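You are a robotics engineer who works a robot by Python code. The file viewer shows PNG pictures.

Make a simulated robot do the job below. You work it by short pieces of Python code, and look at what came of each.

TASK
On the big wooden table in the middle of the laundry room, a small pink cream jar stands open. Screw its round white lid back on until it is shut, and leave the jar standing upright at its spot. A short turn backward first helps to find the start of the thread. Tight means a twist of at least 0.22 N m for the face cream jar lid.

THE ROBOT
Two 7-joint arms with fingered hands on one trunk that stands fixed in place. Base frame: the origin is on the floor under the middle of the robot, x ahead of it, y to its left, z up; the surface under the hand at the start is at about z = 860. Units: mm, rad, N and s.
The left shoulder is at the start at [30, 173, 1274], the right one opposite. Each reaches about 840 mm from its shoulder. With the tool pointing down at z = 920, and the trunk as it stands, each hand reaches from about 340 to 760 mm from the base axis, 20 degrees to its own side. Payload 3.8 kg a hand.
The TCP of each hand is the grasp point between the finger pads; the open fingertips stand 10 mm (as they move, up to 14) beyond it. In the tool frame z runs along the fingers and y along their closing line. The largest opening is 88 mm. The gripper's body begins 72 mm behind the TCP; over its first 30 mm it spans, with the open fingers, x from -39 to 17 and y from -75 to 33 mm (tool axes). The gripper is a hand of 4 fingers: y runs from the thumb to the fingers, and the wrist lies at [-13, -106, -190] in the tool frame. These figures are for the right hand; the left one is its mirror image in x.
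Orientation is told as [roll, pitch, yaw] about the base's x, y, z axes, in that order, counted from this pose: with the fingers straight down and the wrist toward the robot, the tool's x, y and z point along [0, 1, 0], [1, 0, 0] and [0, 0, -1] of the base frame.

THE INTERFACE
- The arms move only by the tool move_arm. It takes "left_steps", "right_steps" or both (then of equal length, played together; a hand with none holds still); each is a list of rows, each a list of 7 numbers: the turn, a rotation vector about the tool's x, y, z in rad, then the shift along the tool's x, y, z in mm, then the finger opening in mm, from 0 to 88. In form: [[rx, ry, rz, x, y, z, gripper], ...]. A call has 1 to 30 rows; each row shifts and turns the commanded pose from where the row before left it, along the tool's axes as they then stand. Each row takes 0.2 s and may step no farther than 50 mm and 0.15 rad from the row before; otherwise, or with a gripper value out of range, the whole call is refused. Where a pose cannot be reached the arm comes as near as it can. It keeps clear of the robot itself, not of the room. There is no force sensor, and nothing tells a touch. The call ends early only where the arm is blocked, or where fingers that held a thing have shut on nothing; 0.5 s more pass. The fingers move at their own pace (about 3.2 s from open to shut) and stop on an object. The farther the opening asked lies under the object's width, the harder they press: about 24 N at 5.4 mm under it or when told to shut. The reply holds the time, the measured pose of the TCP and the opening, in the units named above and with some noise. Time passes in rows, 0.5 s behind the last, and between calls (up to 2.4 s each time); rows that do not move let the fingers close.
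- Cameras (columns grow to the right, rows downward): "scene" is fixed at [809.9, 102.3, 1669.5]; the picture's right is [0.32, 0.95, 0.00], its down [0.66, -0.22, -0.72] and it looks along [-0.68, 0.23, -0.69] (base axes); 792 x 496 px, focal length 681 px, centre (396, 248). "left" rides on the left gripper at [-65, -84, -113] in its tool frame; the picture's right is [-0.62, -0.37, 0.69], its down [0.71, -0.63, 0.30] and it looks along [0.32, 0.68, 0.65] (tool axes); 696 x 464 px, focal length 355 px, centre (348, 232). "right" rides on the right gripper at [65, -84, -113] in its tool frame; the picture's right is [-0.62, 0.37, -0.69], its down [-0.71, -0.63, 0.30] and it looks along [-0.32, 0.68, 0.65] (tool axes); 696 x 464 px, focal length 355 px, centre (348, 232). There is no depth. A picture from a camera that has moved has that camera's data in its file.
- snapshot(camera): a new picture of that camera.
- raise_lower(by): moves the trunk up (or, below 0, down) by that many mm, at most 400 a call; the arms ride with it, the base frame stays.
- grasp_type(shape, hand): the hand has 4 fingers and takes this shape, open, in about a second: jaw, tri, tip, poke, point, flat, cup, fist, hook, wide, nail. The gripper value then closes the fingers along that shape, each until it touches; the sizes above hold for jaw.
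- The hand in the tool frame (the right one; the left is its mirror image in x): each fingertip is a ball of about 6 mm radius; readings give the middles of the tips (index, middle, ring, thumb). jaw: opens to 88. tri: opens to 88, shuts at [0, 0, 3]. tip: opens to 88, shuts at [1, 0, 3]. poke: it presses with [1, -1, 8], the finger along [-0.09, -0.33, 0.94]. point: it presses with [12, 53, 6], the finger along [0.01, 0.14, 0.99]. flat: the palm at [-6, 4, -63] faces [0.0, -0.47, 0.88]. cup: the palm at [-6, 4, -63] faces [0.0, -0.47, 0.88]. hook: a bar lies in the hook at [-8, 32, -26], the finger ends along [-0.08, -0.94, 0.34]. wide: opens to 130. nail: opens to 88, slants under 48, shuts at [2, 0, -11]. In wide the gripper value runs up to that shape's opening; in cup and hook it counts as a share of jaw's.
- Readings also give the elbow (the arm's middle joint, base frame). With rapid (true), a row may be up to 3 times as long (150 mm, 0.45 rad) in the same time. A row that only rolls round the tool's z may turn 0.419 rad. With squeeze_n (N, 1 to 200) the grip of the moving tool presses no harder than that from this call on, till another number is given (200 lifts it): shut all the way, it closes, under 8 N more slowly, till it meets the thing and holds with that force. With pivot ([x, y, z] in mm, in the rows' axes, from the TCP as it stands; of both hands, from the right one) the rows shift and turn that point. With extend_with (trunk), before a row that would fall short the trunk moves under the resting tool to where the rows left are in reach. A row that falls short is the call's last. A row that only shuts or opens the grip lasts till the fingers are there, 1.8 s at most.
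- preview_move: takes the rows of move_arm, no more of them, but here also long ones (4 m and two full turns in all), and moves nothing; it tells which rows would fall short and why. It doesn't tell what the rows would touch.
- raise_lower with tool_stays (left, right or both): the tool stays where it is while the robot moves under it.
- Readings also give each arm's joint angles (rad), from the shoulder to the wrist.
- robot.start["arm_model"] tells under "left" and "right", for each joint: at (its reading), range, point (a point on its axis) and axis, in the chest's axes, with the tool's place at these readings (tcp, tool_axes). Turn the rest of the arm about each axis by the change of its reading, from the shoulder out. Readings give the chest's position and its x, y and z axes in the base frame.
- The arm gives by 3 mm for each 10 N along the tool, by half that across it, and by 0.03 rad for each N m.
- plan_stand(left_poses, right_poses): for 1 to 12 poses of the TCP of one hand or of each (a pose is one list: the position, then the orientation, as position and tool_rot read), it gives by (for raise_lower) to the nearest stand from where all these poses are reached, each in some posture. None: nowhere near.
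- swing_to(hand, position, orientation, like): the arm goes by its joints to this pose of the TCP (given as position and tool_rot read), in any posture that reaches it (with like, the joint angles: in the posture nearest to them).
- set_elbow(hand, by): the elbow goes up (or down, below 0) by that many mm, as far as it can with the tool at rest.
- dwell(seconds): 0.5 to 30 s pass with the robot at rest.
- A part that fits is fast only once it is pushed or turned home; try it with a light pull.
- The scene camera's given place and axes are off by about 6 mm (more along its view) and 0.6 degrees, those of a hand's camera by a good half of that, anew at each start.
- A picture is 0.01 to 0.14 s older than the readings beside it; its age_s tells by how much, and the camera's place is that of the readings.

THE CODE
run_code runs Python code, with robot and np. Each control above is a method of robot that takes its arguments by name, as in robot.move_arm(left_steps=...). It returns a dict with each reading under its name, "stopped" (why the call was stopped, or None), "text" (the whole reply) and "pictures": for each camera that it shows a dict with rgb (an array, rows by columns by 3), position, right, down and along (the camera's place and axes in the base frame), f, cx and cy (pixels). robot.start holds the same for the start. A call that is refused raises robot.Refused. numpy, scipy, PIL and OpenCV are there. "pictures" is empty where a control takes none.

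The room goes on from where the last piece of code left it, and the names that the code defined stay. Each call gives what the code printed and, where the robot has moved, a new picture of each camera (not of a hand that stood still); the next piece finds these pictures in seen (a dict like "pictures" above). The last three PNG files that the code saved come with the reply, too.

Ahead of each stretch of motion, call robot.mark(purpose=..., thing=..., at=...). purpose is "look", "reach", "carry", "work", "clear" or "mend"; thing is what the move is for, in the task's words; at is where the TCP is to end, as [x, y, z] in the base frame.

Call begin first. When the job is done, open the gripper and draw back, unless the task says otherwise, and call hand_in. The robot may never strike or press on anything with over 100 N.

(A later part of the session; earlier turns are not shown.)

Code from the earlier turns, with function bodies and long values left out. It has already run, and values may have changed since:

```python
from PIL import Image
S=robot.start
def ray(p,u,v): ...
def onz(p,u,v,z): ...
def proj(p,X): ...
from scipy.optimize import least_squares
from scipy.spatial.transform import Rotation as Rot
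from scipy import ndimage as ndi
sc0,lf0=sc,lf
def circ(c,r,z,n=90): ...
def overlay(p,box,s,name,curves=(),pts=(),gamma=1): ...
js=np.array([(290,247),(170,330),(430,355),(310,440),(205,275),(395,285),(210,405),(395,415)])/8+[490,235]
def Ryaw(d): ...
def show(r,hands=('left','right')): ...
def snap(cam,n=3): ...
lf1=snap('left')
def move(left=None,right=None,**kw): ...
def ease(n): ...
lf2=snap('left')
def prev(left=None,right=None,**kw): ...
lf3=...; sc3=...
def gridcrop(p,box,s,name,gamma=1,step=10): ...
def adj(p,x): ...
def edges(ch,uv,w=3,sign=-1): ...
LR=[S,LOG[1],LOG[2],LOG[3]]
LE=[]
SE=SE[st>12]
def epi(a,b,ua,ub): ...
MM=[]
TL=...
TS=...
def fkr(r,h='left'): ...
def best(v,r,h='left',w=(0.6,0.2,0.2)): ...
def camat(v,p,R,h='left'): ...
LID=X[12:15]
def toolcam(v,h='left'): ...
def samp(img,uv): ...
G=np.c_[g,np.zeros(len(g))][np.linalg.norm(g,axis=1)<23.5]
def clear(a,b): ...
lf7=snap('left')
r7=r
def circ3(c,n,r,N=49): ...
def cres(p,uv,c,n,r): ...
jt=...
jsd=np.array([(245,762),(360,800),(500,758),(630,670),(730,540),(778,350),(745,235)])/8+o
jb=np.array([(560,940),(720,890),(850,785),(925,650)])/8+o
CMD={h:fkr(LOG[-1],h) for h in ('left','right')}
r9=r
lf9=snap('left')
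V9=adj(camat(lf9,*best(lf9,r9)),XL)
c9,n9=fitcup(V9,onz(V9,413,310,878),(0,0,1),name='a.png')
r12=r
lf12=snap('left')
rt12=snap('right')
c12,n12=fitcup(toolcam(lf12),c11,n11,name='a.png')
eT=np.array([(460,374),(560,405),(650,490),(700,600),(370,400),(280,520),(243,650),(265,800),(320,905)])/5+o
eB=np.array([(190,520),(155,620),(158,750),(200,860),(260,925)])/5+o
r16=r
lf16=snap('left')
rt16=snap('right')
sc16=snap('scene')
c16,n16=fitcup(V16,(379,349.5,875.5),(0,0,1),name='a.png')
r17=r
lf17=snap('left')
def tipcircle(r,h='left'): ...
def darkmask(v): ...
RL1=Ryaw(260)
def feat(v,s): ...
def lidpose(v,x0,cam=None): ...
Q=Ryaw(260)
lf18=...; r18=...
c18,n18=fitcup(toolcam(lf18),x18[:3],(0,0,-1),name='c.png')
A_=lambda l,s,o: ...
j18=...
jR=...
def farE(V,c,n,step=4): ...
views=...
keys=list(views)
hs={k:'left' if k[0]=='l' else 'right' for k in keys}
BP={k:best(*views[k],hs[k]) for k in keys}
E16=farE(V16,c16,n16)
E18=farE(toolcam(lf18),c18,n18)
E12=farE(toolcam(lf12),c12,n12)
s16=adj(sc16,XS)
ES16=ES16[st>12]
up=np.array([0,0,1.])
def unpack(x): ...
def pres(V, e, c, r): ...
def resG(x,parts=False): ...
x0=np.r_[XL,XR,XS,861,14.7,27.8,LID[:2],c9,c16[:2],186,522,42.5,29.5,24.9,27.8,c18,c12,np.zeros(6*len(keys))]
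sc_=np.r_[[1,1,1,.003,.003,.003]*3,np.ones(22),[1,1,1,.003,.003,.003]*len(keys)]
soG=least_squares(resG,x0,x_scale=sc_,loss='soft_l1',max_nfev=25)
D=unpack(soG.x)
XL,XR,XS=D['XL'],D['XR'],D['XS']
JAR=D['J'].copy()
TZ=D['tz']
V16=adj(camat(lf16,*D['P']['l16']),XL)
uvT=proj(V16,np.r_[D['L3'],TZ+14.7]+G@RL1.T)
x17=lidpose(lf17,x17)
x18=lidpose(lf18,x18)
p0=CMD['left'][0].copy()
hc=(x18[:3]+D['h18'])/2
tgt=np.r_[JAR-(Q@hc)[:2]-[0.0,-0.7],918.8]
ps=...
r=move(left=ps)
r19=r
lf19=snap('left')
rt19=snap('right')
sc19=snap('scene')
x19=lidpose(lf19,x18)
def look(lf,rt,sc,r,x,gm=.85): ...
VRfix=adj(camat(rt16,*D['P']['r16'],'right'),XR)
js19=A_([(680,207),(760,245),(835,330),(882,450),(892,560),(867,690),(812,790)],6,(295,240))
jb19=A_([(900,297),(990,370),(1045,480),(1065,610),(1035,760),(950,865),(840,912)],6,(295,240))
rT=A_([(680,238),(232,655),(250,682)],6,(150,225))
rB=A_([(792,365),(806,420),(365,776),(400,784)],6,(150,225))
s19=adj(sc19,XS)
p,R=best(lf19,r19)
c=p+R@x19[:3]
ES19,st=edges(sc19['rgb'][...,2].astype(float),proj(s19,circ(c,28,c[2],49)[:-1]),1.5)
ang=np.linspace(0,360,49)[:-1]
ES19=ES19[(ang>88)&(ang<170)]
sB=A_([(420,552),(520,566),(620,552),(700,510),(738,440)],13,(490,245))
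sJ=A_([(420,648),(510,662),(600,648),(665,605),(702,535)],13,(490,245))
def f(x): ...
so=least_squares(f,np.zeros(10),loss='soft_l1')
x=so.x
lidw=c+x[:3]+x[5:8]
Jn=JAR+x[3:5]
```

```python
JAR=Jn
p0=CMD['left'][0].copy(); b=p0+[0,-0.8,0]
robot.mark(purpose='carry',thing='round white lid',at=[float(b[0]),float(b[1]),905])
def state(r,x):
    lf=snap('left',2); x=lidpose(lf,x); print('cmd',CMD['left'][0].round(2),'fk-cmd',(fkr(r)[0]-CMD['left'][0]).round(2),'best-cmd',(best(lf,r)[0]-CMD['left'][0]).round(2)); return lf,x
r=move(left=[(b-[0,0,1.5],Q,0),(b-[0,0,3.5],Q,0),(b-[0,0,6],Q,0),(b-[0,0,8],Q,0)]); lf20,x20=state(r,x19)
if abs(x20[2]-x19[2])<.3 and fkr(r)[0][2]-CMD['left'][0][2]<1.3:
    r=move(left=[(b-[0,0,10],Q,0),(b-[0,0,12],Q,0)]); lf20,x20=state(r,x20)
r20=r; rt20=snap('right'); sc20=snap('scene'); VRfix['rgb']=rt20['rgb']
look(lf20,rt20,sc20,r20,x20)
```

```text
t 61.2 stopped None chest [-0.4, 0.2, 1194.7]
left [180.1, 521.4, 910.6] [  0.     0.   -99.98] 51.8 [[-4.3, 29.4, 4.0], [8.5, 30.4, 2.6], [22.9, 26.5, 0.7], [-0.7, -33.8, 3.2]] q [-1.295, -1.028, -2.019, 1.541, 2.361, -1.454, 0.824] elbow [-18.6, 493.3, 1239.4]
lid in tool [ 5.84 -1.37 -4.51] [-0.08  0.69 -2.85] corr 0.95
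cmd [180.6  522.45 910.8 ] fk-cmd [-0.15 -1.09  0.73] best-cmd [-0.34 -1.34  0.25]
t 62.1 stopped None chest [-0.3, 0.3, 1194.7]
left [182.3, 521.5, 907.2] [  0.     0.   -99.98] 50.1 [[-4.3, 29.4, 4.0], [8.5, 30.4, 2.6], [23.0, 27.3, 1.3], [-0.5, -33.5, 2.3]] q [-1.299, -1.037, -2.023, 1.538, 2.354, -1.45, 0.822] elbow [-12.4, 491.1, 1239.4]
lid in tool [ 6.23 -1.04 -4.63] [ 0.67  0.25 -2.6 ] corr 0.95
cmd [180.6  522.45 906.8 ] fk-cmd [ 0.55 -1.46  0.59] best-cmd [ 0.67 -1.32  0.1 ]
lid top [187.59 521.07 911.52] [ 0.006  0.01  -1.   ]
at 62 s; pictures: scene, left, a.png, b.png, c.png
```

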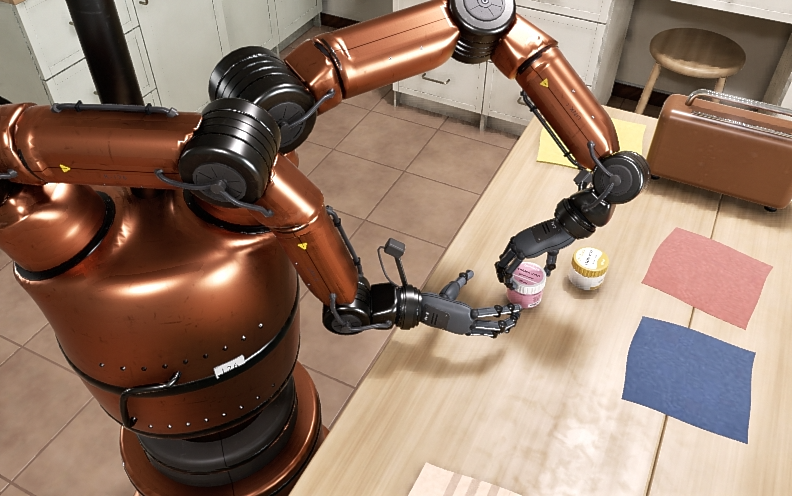

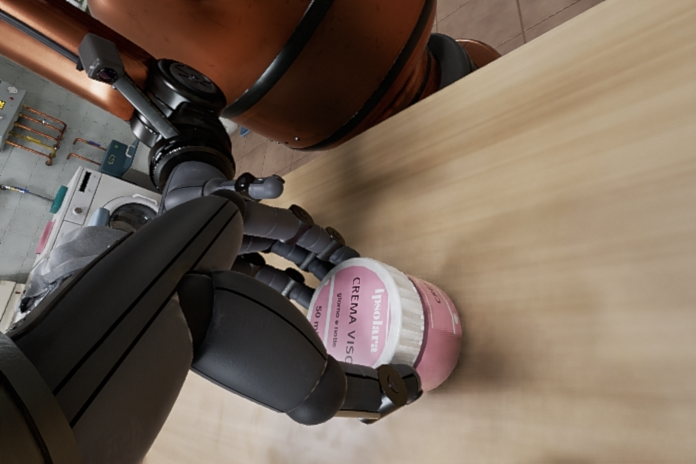

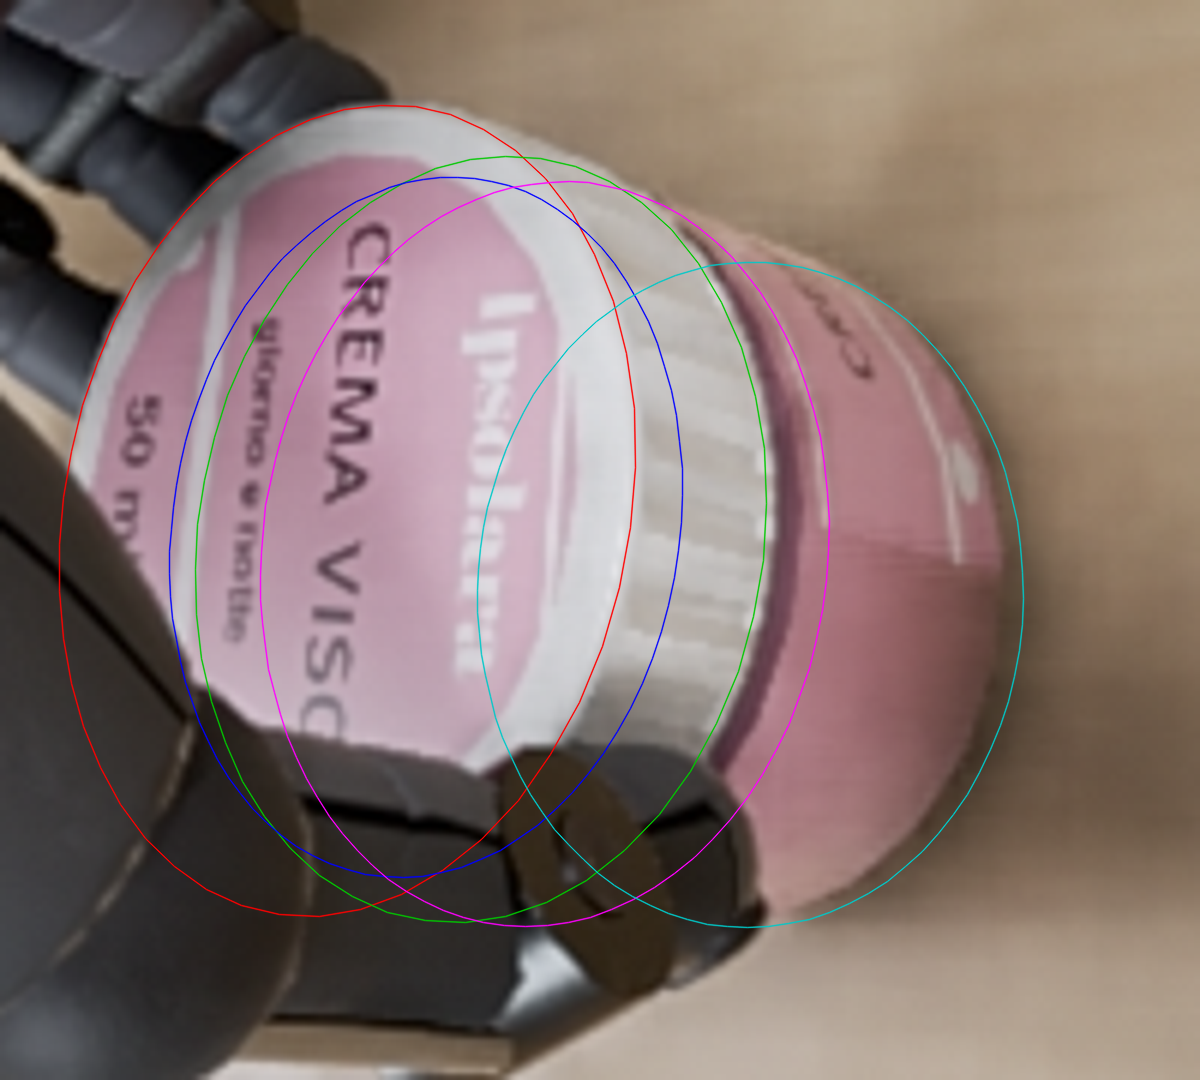

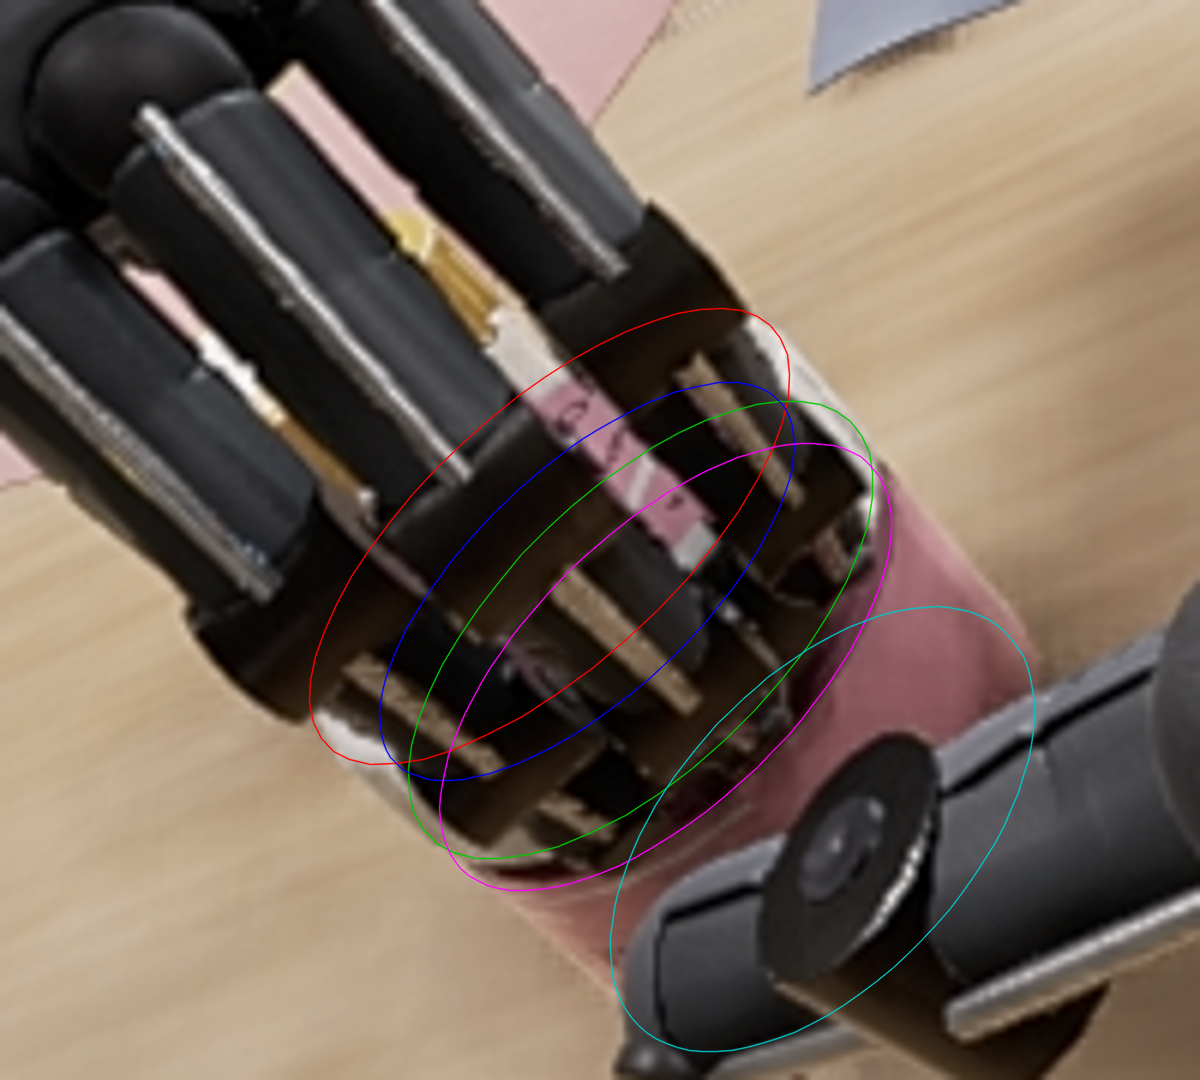

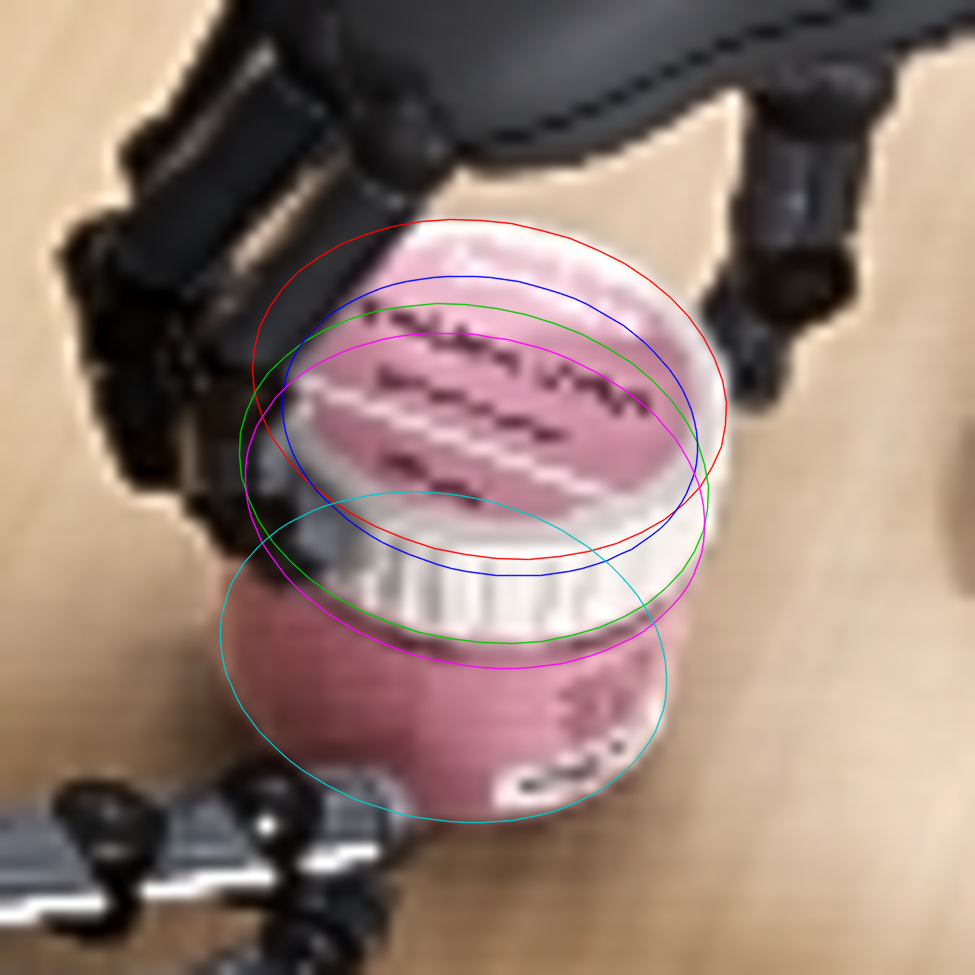

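```python
HC=np.array([6.2,-1.1,0]); AX=(CMD['left'][0]+Q@HC)[:2]; print(AX)
def onaxis(yaw,z,g=0): Qy=Ryaw(yaw); return (np.r_[AX,z]-Qy@HC,Qy,g)
robot.mark(purpose='work',thing='round white lid',at=[float(v) for v in onaxis(305,904.8)[0]])
r=move(left=[onaxis(260,905.8),onaxis(260,904.8)]); lf21,x21=state(r,x20); r21=r
rt21=snap('right'); sc21=snap('scene')
ps=[onaxis(260+45*t,904.8) for t in ease(7)]
prev(left=ps)
Image.fromarray(np.vstack([np.hstack([gridcrop(v,(350,250,470,400),5,None) for v in (lf20,lf21)]),np.hstack([gridcrop(v,(195,270,315,390),5,None,.7) for v in (rt20,rt21)])])).save('a.png')
```

```text
[186.89445162 522.4605534 ]
t 62.7 stopped None chest [-0.5, 0.1, 1194.7]
left [182.3, 520.3, 906.6] [  0.11  -0.11 -99.98] 50.4 [[-4.3, 29.4, 4.0], [8.5, 30.4, 2.6], [23.0, 27.3, 1.3], [-0.5, -33.5, 2.3]] q [-1.3, -1.04, -2.025, 1.532, 2.353, -1.45, 0.822] elbow [-16.6, 492.9, 1237.2]
lid in tool [ 6.61 -1.29 -5.11] [ 0.13  0.   -1.82] corr 0.95
cmd [180.6  522.45 904.8 ] fk-cmd [ 0.08 -0.36  1.51] best-cmd [ 0.15 -0.9   1.16]
every row is in reach
left fingertips at the last pose, as now bent (base frame): [[196.0, 491.0, 901.0], [208.0, 497.0, 902.0], [217.0, 508.0, 904.0], [163.0, 545.0, 903.0]]
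at 63 s; pictures: scene, a.png
```

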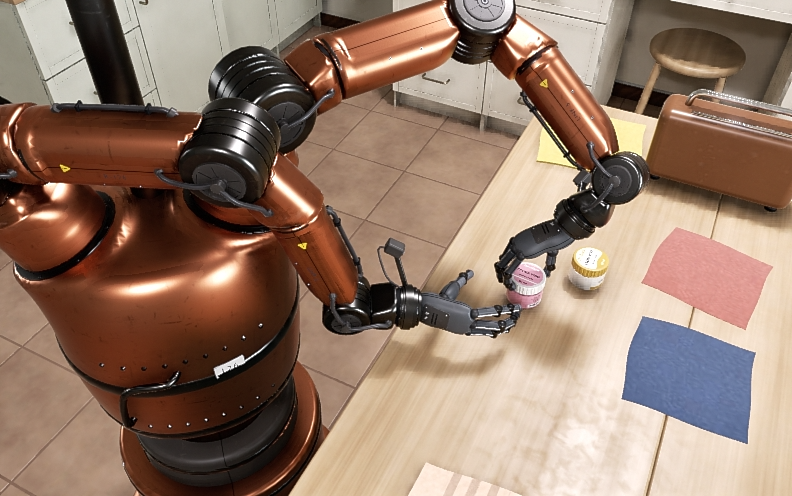

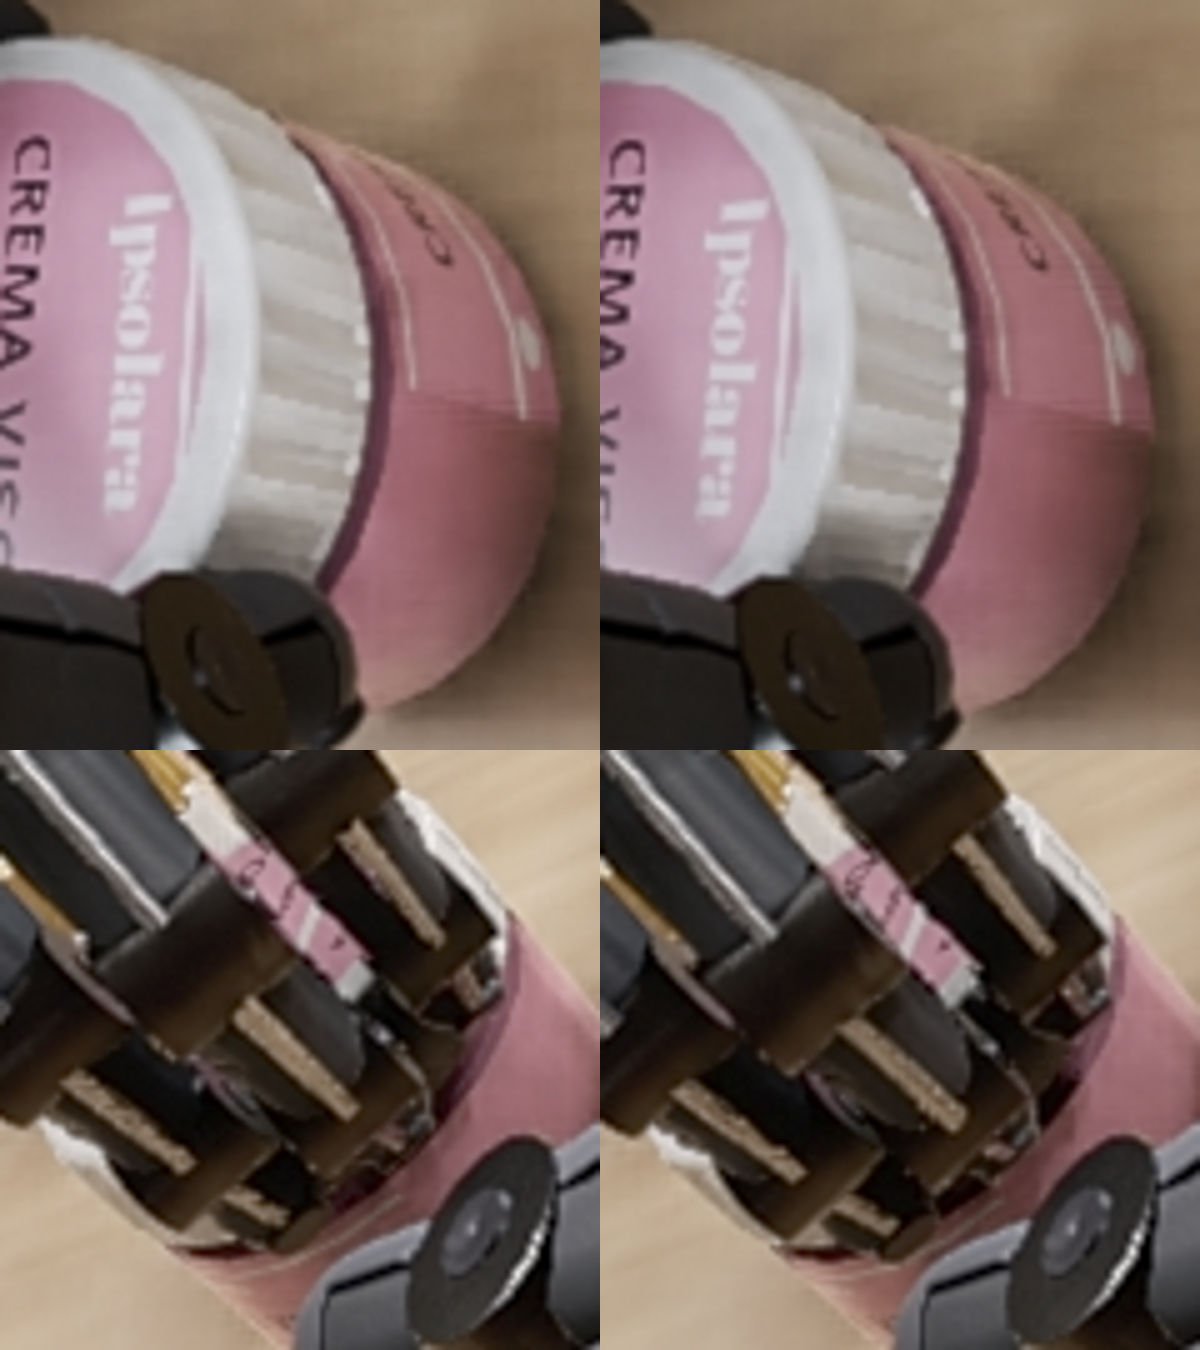

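```python
def panel(name='a.png'):
    lf,rt,sc=snap('left',2),snap('right',2),snap('scene',2)
    Image.fromarray(np.hstack([gridcrop(lf,(330,245,480,425),4,None,.8),gridcrop(rt,(190,250,340,430),4,None,.7),gridcrop(sc,(495,250,555,322),10,None,1.1)])).save(name); return lf,rt,sc
r=move(left=ps); lf22,x22=state(r,x21); r22=r
_,rt22,sc22=panel()
```

```text
t 64.5 stopped None chest [-0.6, -0.1, 1195.0]
left [182.5, 516.3, 905.7] [  0.    -0.29 -55.23] 50.5 [[-4.3, 29.4, 4.0], [9.8, 30.8, 3.0], [23.0, 27.3, 1.3], [-0.5, -33.5, 2.3]] q [-1.045, -1.04, -1.939, 1.707, 2.515, -1.035, 1.326] elbow [-82.8, 473.8, 1245.6]
lid in tool [ 6.71 -1.1  -5.36] [ 0.34  0.18 -1.85] corr 0.93
cmd [182.45 518.   904.8 ] fk-cmd [ 0.14 -0.9   1.4 ] best-cmd [ 0.35 -1.17  1.29]
at 64 s; pictures: scene, left, a.png
```

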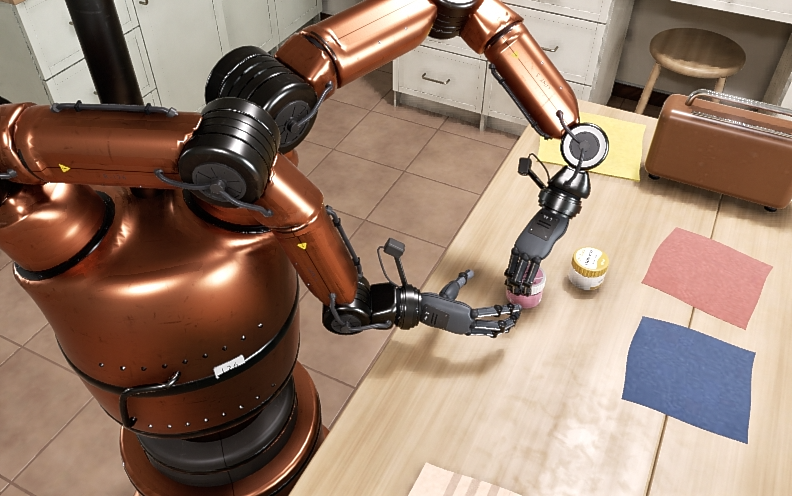

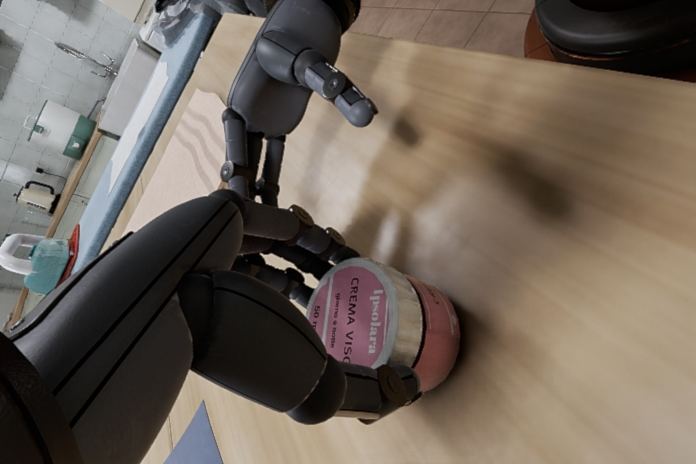

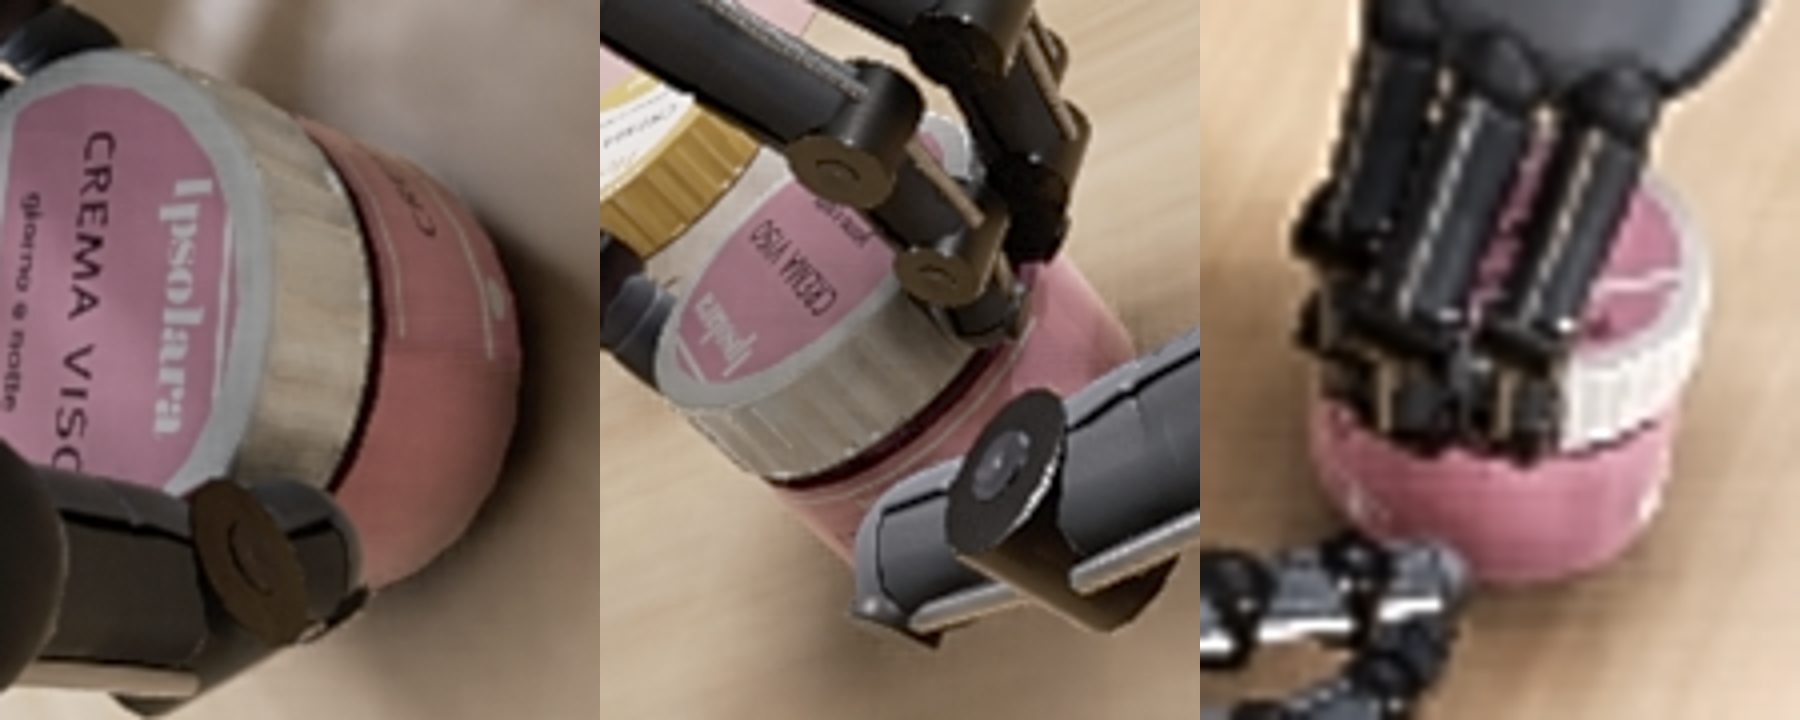

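```python
robot.mark(purpose='work',thing='round white lid',at=[float(v) for v in onaxis(255,904.5)[0]])
ps=[onaxis(305-50*t,904.8-.3*t) for t in ease(8)]
r=move(left=ps); lf23,x23=state(r,x22); r23=r
_,rt23,sc23=panel()
```

```text
t 66.4 stopped None chest [-0.3, 0.1, 1195.0]
left [181.3, 521.7, 905.3] [   0.06   -0.11 -105.2 ] 50.5 [[-4.7, 29.9, 3.2], [8.9, 31.2, 2.9], [22.2, 26.0, 0.9], [-0.5, -33.5, 2.3]] q [-1.3, -1.082, -1.97, 1.529, 2.272, -1.518, 0.799] elbow [-16.8, 493.0, 1225.9]
lid in tool [ 6.31 -1.12 -5.5 ] [ 0.12  0.09 -2.21] corr 0.93
cmd [180.62 523.   904.5 ] fk-cmd [-0.17 -0.79  1.59] best-cmd [-0.09 -1.27  1.12]
at 66 s; pictures: scene, left, a.png
```

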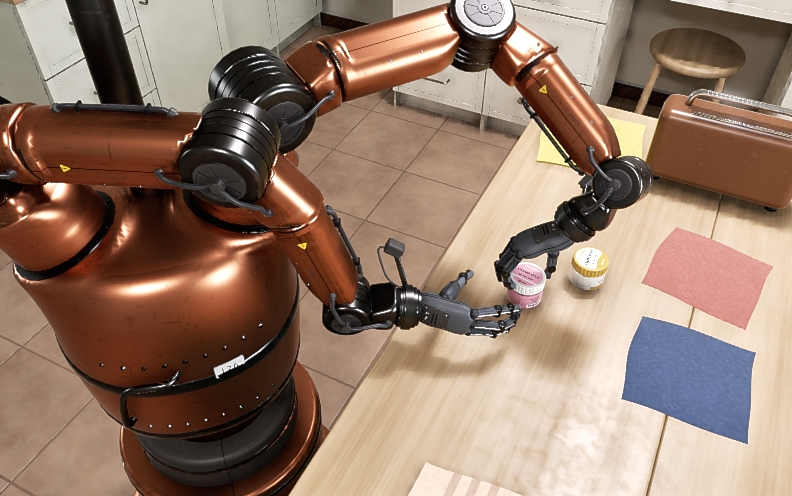

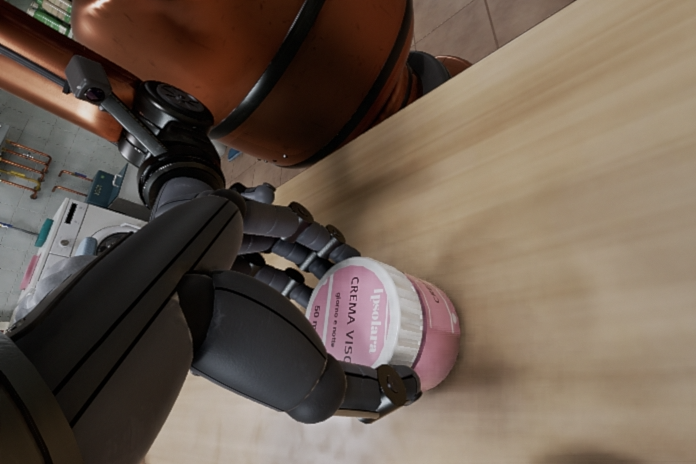

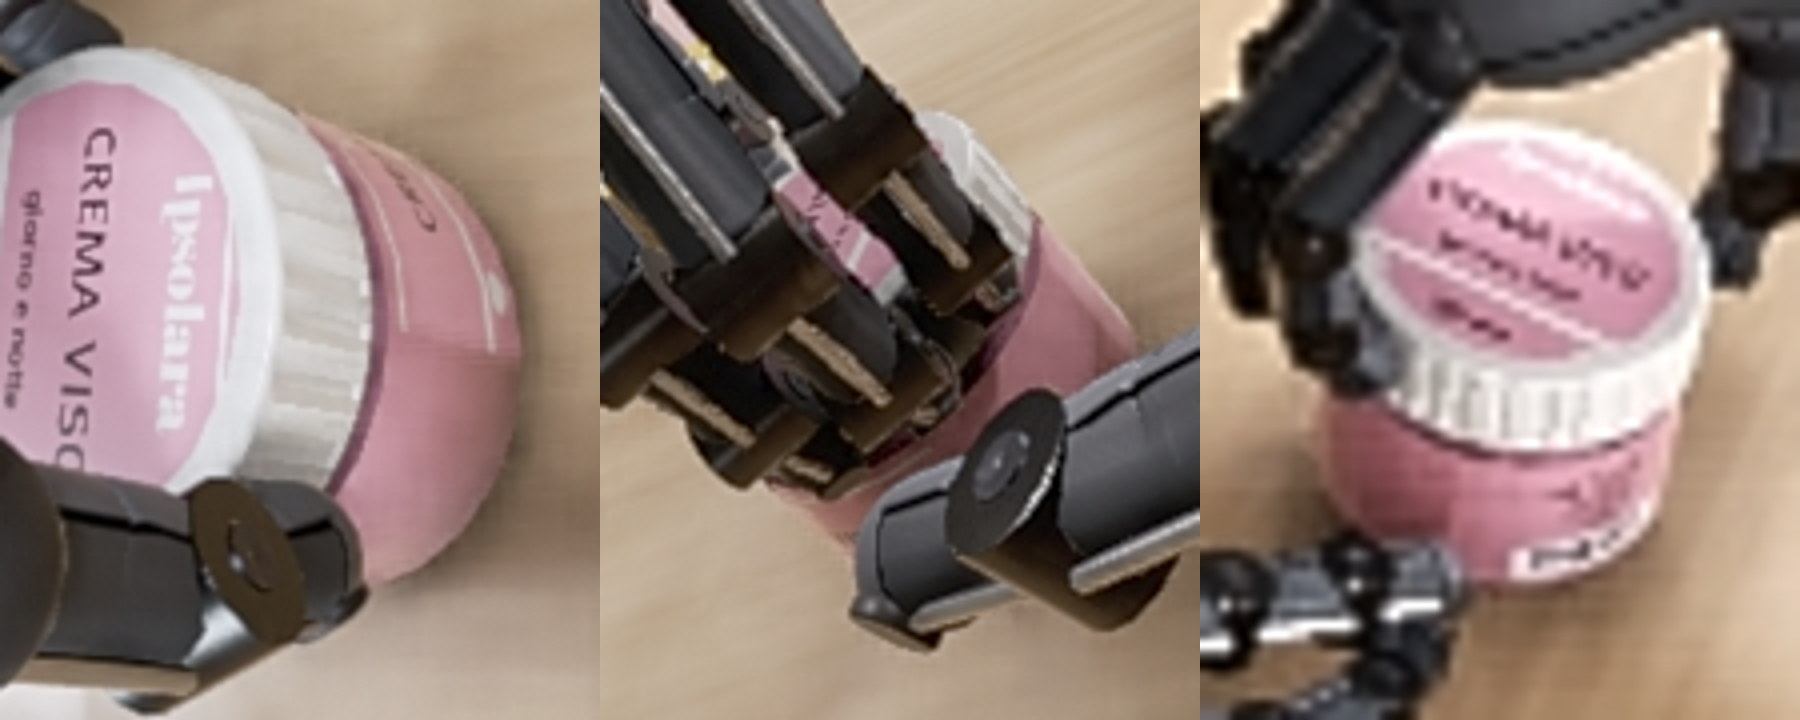

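```python
robot.mark(purpose='reach',thing='small pink cream jar',at=[193,508,882])
r=robot.grasp_type(shape='tip',hand='right'); show(r); r24=r
lf24=snap('left'); rt24=snap('right'); sc24=snap('scene')
gridcrop(sc24,(400,215,580,345),8,'a.png',.55);
gridcrop(lf22,(160,180,430,430),5,'b.png',.5);
gridcrop(rt22,(140,180,380,400),5,'c.png',.5);
```

```text
t 67.3 stopped None chest [-0.4, 0.1, 1195.0]
left [181.3, 521.7, 905.3] [  -0.06   -0.11 -105.08] 50.7 [[-4.7, 29.9, 3.2], [8.9, 31.2, 2.9], [23.2, 26.4, 0.2], [-0.5, -33.5, 2.3]] q [-1.3, -1.082, -1.97, 1.531, 2.272, -1.517, 0.803] elbow [-16.8, 493.0, 1225.9]
right [216.4, 447.3, 925.6] [79.76  0.23 22.  ] 79.4 [[0.7, 46.3, 2.8], [-7.1, -2.9, -35.6], [-21.3, -7.6, -42.2], [-0.1, -49.7, 0.5]] q [-1.107, 1.686, -0.028, 1.51, -0.169, -1.15, 1.382] elbow [169.8, 115.3, 1224.7]
at 67 s; pictures: scene, a.png, b.png, c.png
```

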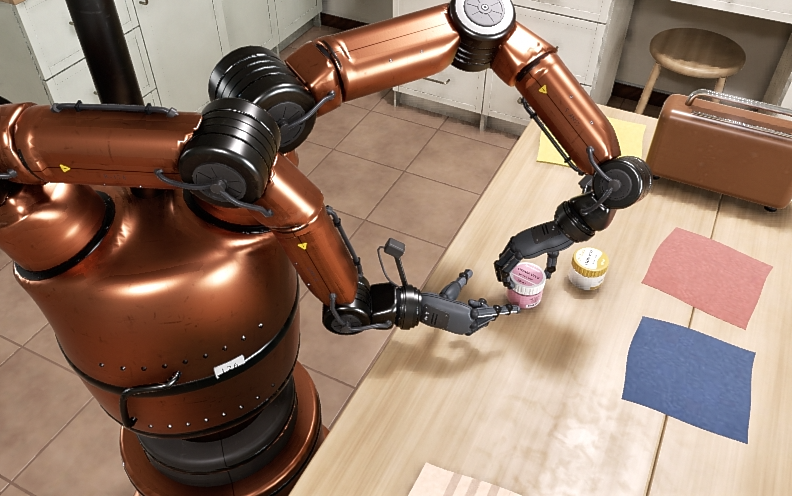

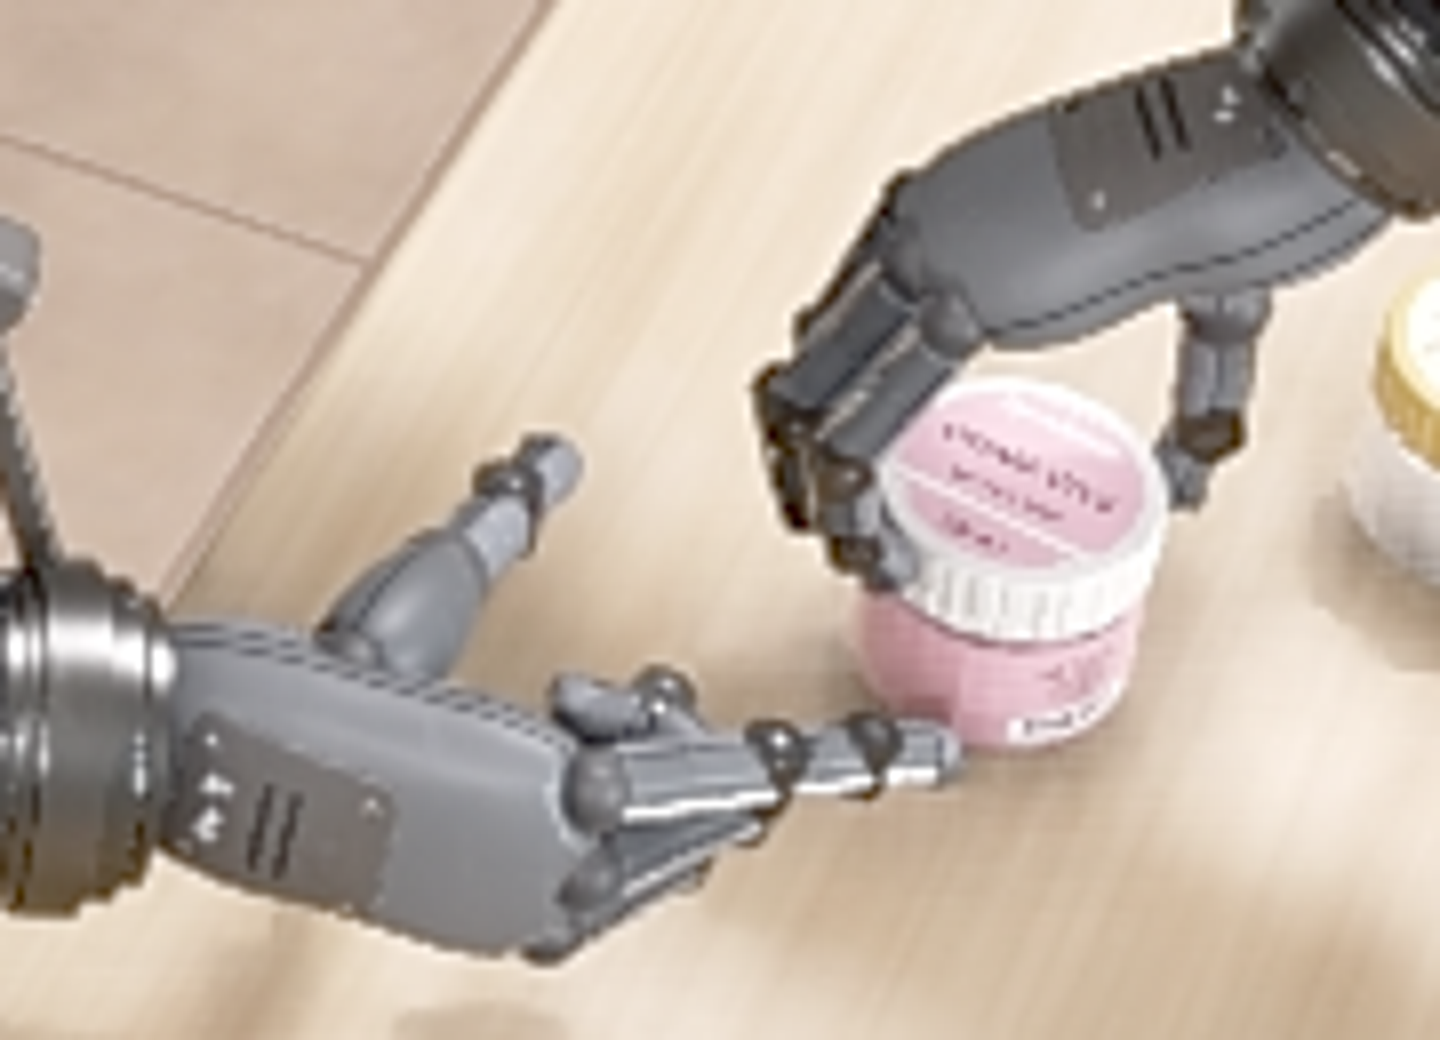

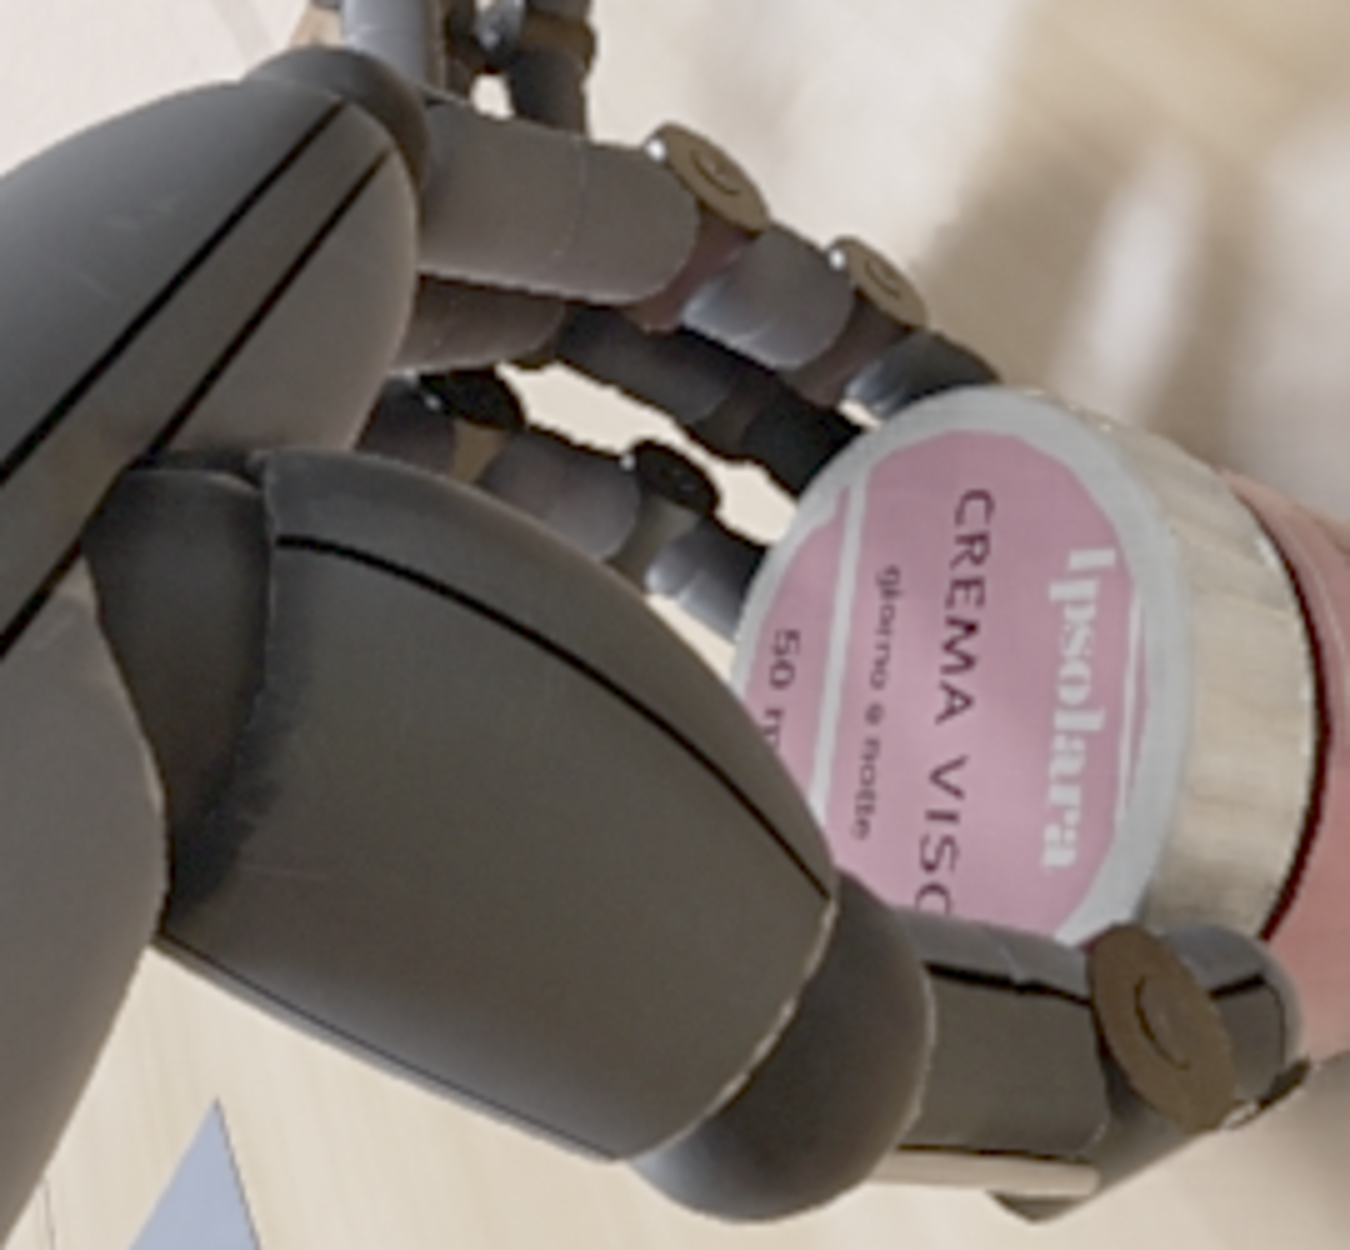

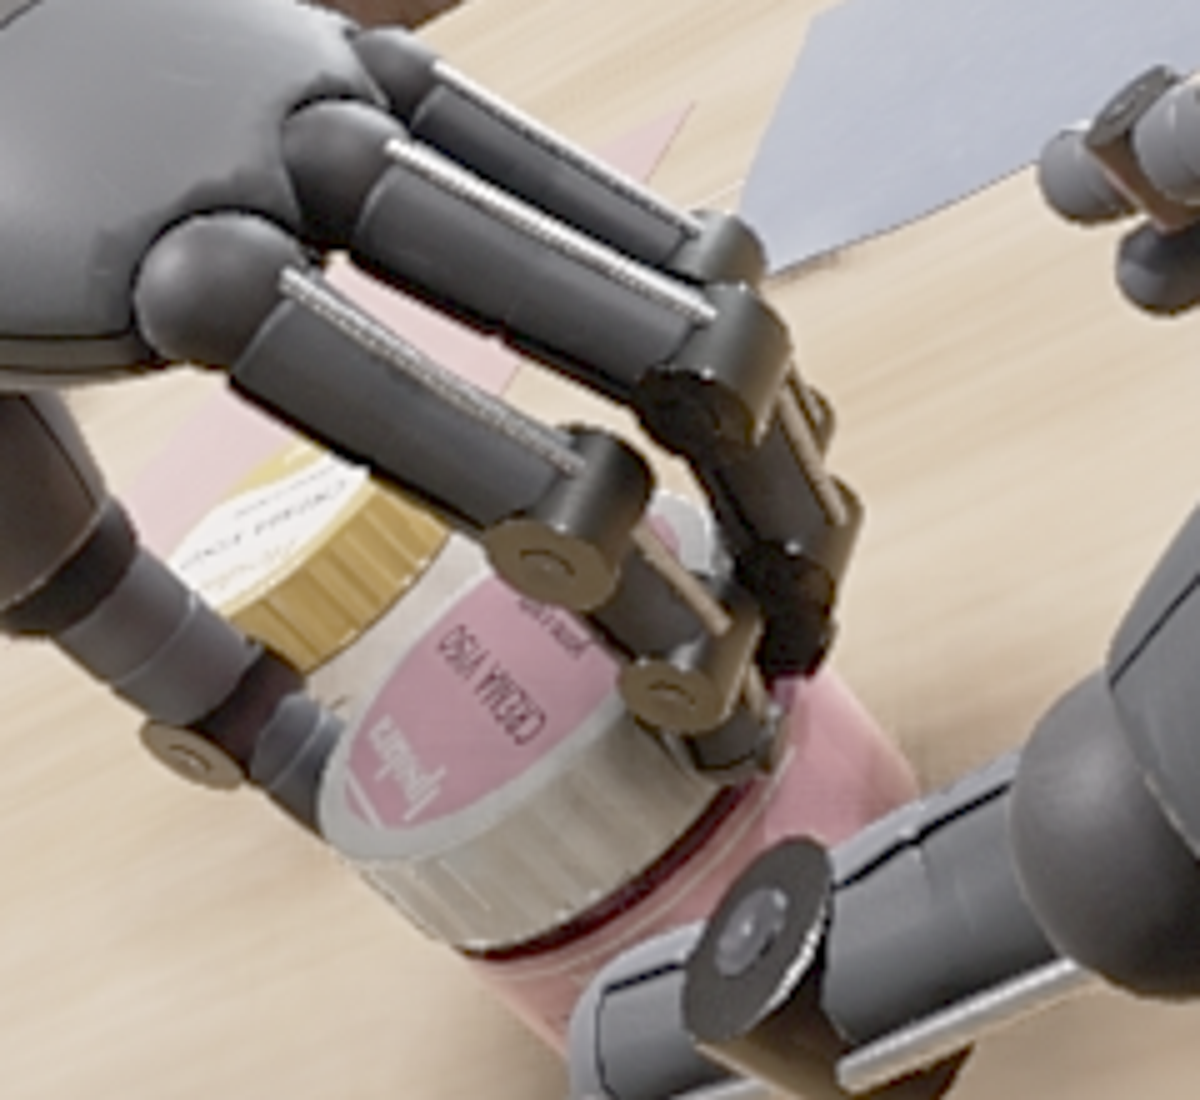

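```python
def tri(obs):
    A=np.zeros((3,3)); b=np.zeros(3)
    for V,u in obs:
        o,d=ray(V,*u); M=np.eye(3)-np.outer(d,d); A+=M; b+=M@o
    X_=np.linalg.solve(A,b); return X_,[round(float(np.linalg.norm(proj(V,X_)-u)),1) for V,u in obs]
p,R=best(lf22,r22); p=p+[0,.6,-.8]; Va=adj(camat(lf22,p,R),XL); Vb=VRfix
for n,a,b in (('iMCP',(335,140),(220,292)),('iPIPf',(715,178),(549,566)),('iDIPf',(882,281),(671,697)),('tIPf',(1165,1025),(192,755)),('tMCP',(775,1045),(60,555))):
    X_,e=tri([(Va,A_(a,5,(160,180))),(Vb,A_(b,5,(140,180)))]); print(n,(R.T@(X_-p)).round(1),e)
def onx(V,u,p,R,x):
    o,d=ray(V,*u); o=R.T@(o-p); d=R.T@d; return (o+d*(x-o[0])/d[0]).round(1)
for n,b,x in (('mMCP',(350,175),10),('mPIPf',(695,408),1.5),('mDIPf',(783,585),2),('rMCP',(395,85),29)): print(n,onx(Vb,A_(b,5,(140,180)),p,R,x))
print('tCMC',[onx(Va,A_((200,690),5,(160,180)),p,R,x) for x in (-9,-6,-3)])
print('ring PIP/DIP inner faces',onx(Va,A_((475,400),5,(160,180)),p,R,19),onx(Va,A_((677,478),5,(160,180)),p,R,17.5))
s24=adj(sc24,XS); pr_,Rr_=D['P']['r16']
for n,u,x in (('iMCP',(595,792),10),('iPIP',(778,765),5),('iDIP',(868,758),2.5),('itip',(930,754),.7),('mDIP',(660,708),-8),('mtip',(585,706),-7),('mPIP',(735,808),-9),('mMCP',(590,880),-10),('rMCP',(550,930),-29),('rPIP',(680,860),-26),('ttip',(550,466),0),('tIP',(505,505),1),('tMCP',(455,560),3),('tCMC',(365,655),7)):
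    print(n,onx(s24,A_(u,8,(400,215)),pr_,Rr_,x))
```

```text
iMCP [ -9.4  24.4 -66.2] [0.7, 0.5]
iPIPf [-13.1  36.4 -29.7] [0.4, 0.4]
iDIPf [-11.2  34.5  -8.5] [0.4, 0.3]
tIPf [ -5.9 -38.9 -14.3] [0.3, 0.2]
tMCP [  0.3 -37.1 -42.5] [0.6, 0.3]
mMCP [ 10.   26.9 -65.4]
mPIPf [  1.5  49.9 -32. ]
mDIPf [ 2.  43.5 -7.8]
rMCP [ 29.   21.8 -66.8]
tCMC [array([ -9. , -26.5, -79.8]), array([ -6. , -23.7, -78. ]), array([ -3. , -20.9, -76.3])]
ring PIP/DIP inner faces [ 19.   39.1 -33.5] [ 17.5  34.3 -12.5]
iMCP [ 10.   24.2 -65.9]
iPIP [  5.   34.4 -27. ]
iDIP [ 2.5 40.7 -8.7]
itip [ 0.7 45.3  4.1]
mDIP [ -8.    3.8 -21.7]
mtip [ -7.   -3.6 -34.5]
mPIP [ -9.   29.4 -28.4]
mMCP [-10.   27.2 -64.1]
rMCP [-29.   20.8 -62.2]
rPIP [-26.   23.1 -30.9]
ttip [  0.  -50.7   2.3]
tIP [  1.  -46.4 -14.7]
tMCP [  3.  -38.7 -36.4]
tCMC [  7.  -26.  -73.3]
at 67 s; pictures: none, as the robot has not moved
```

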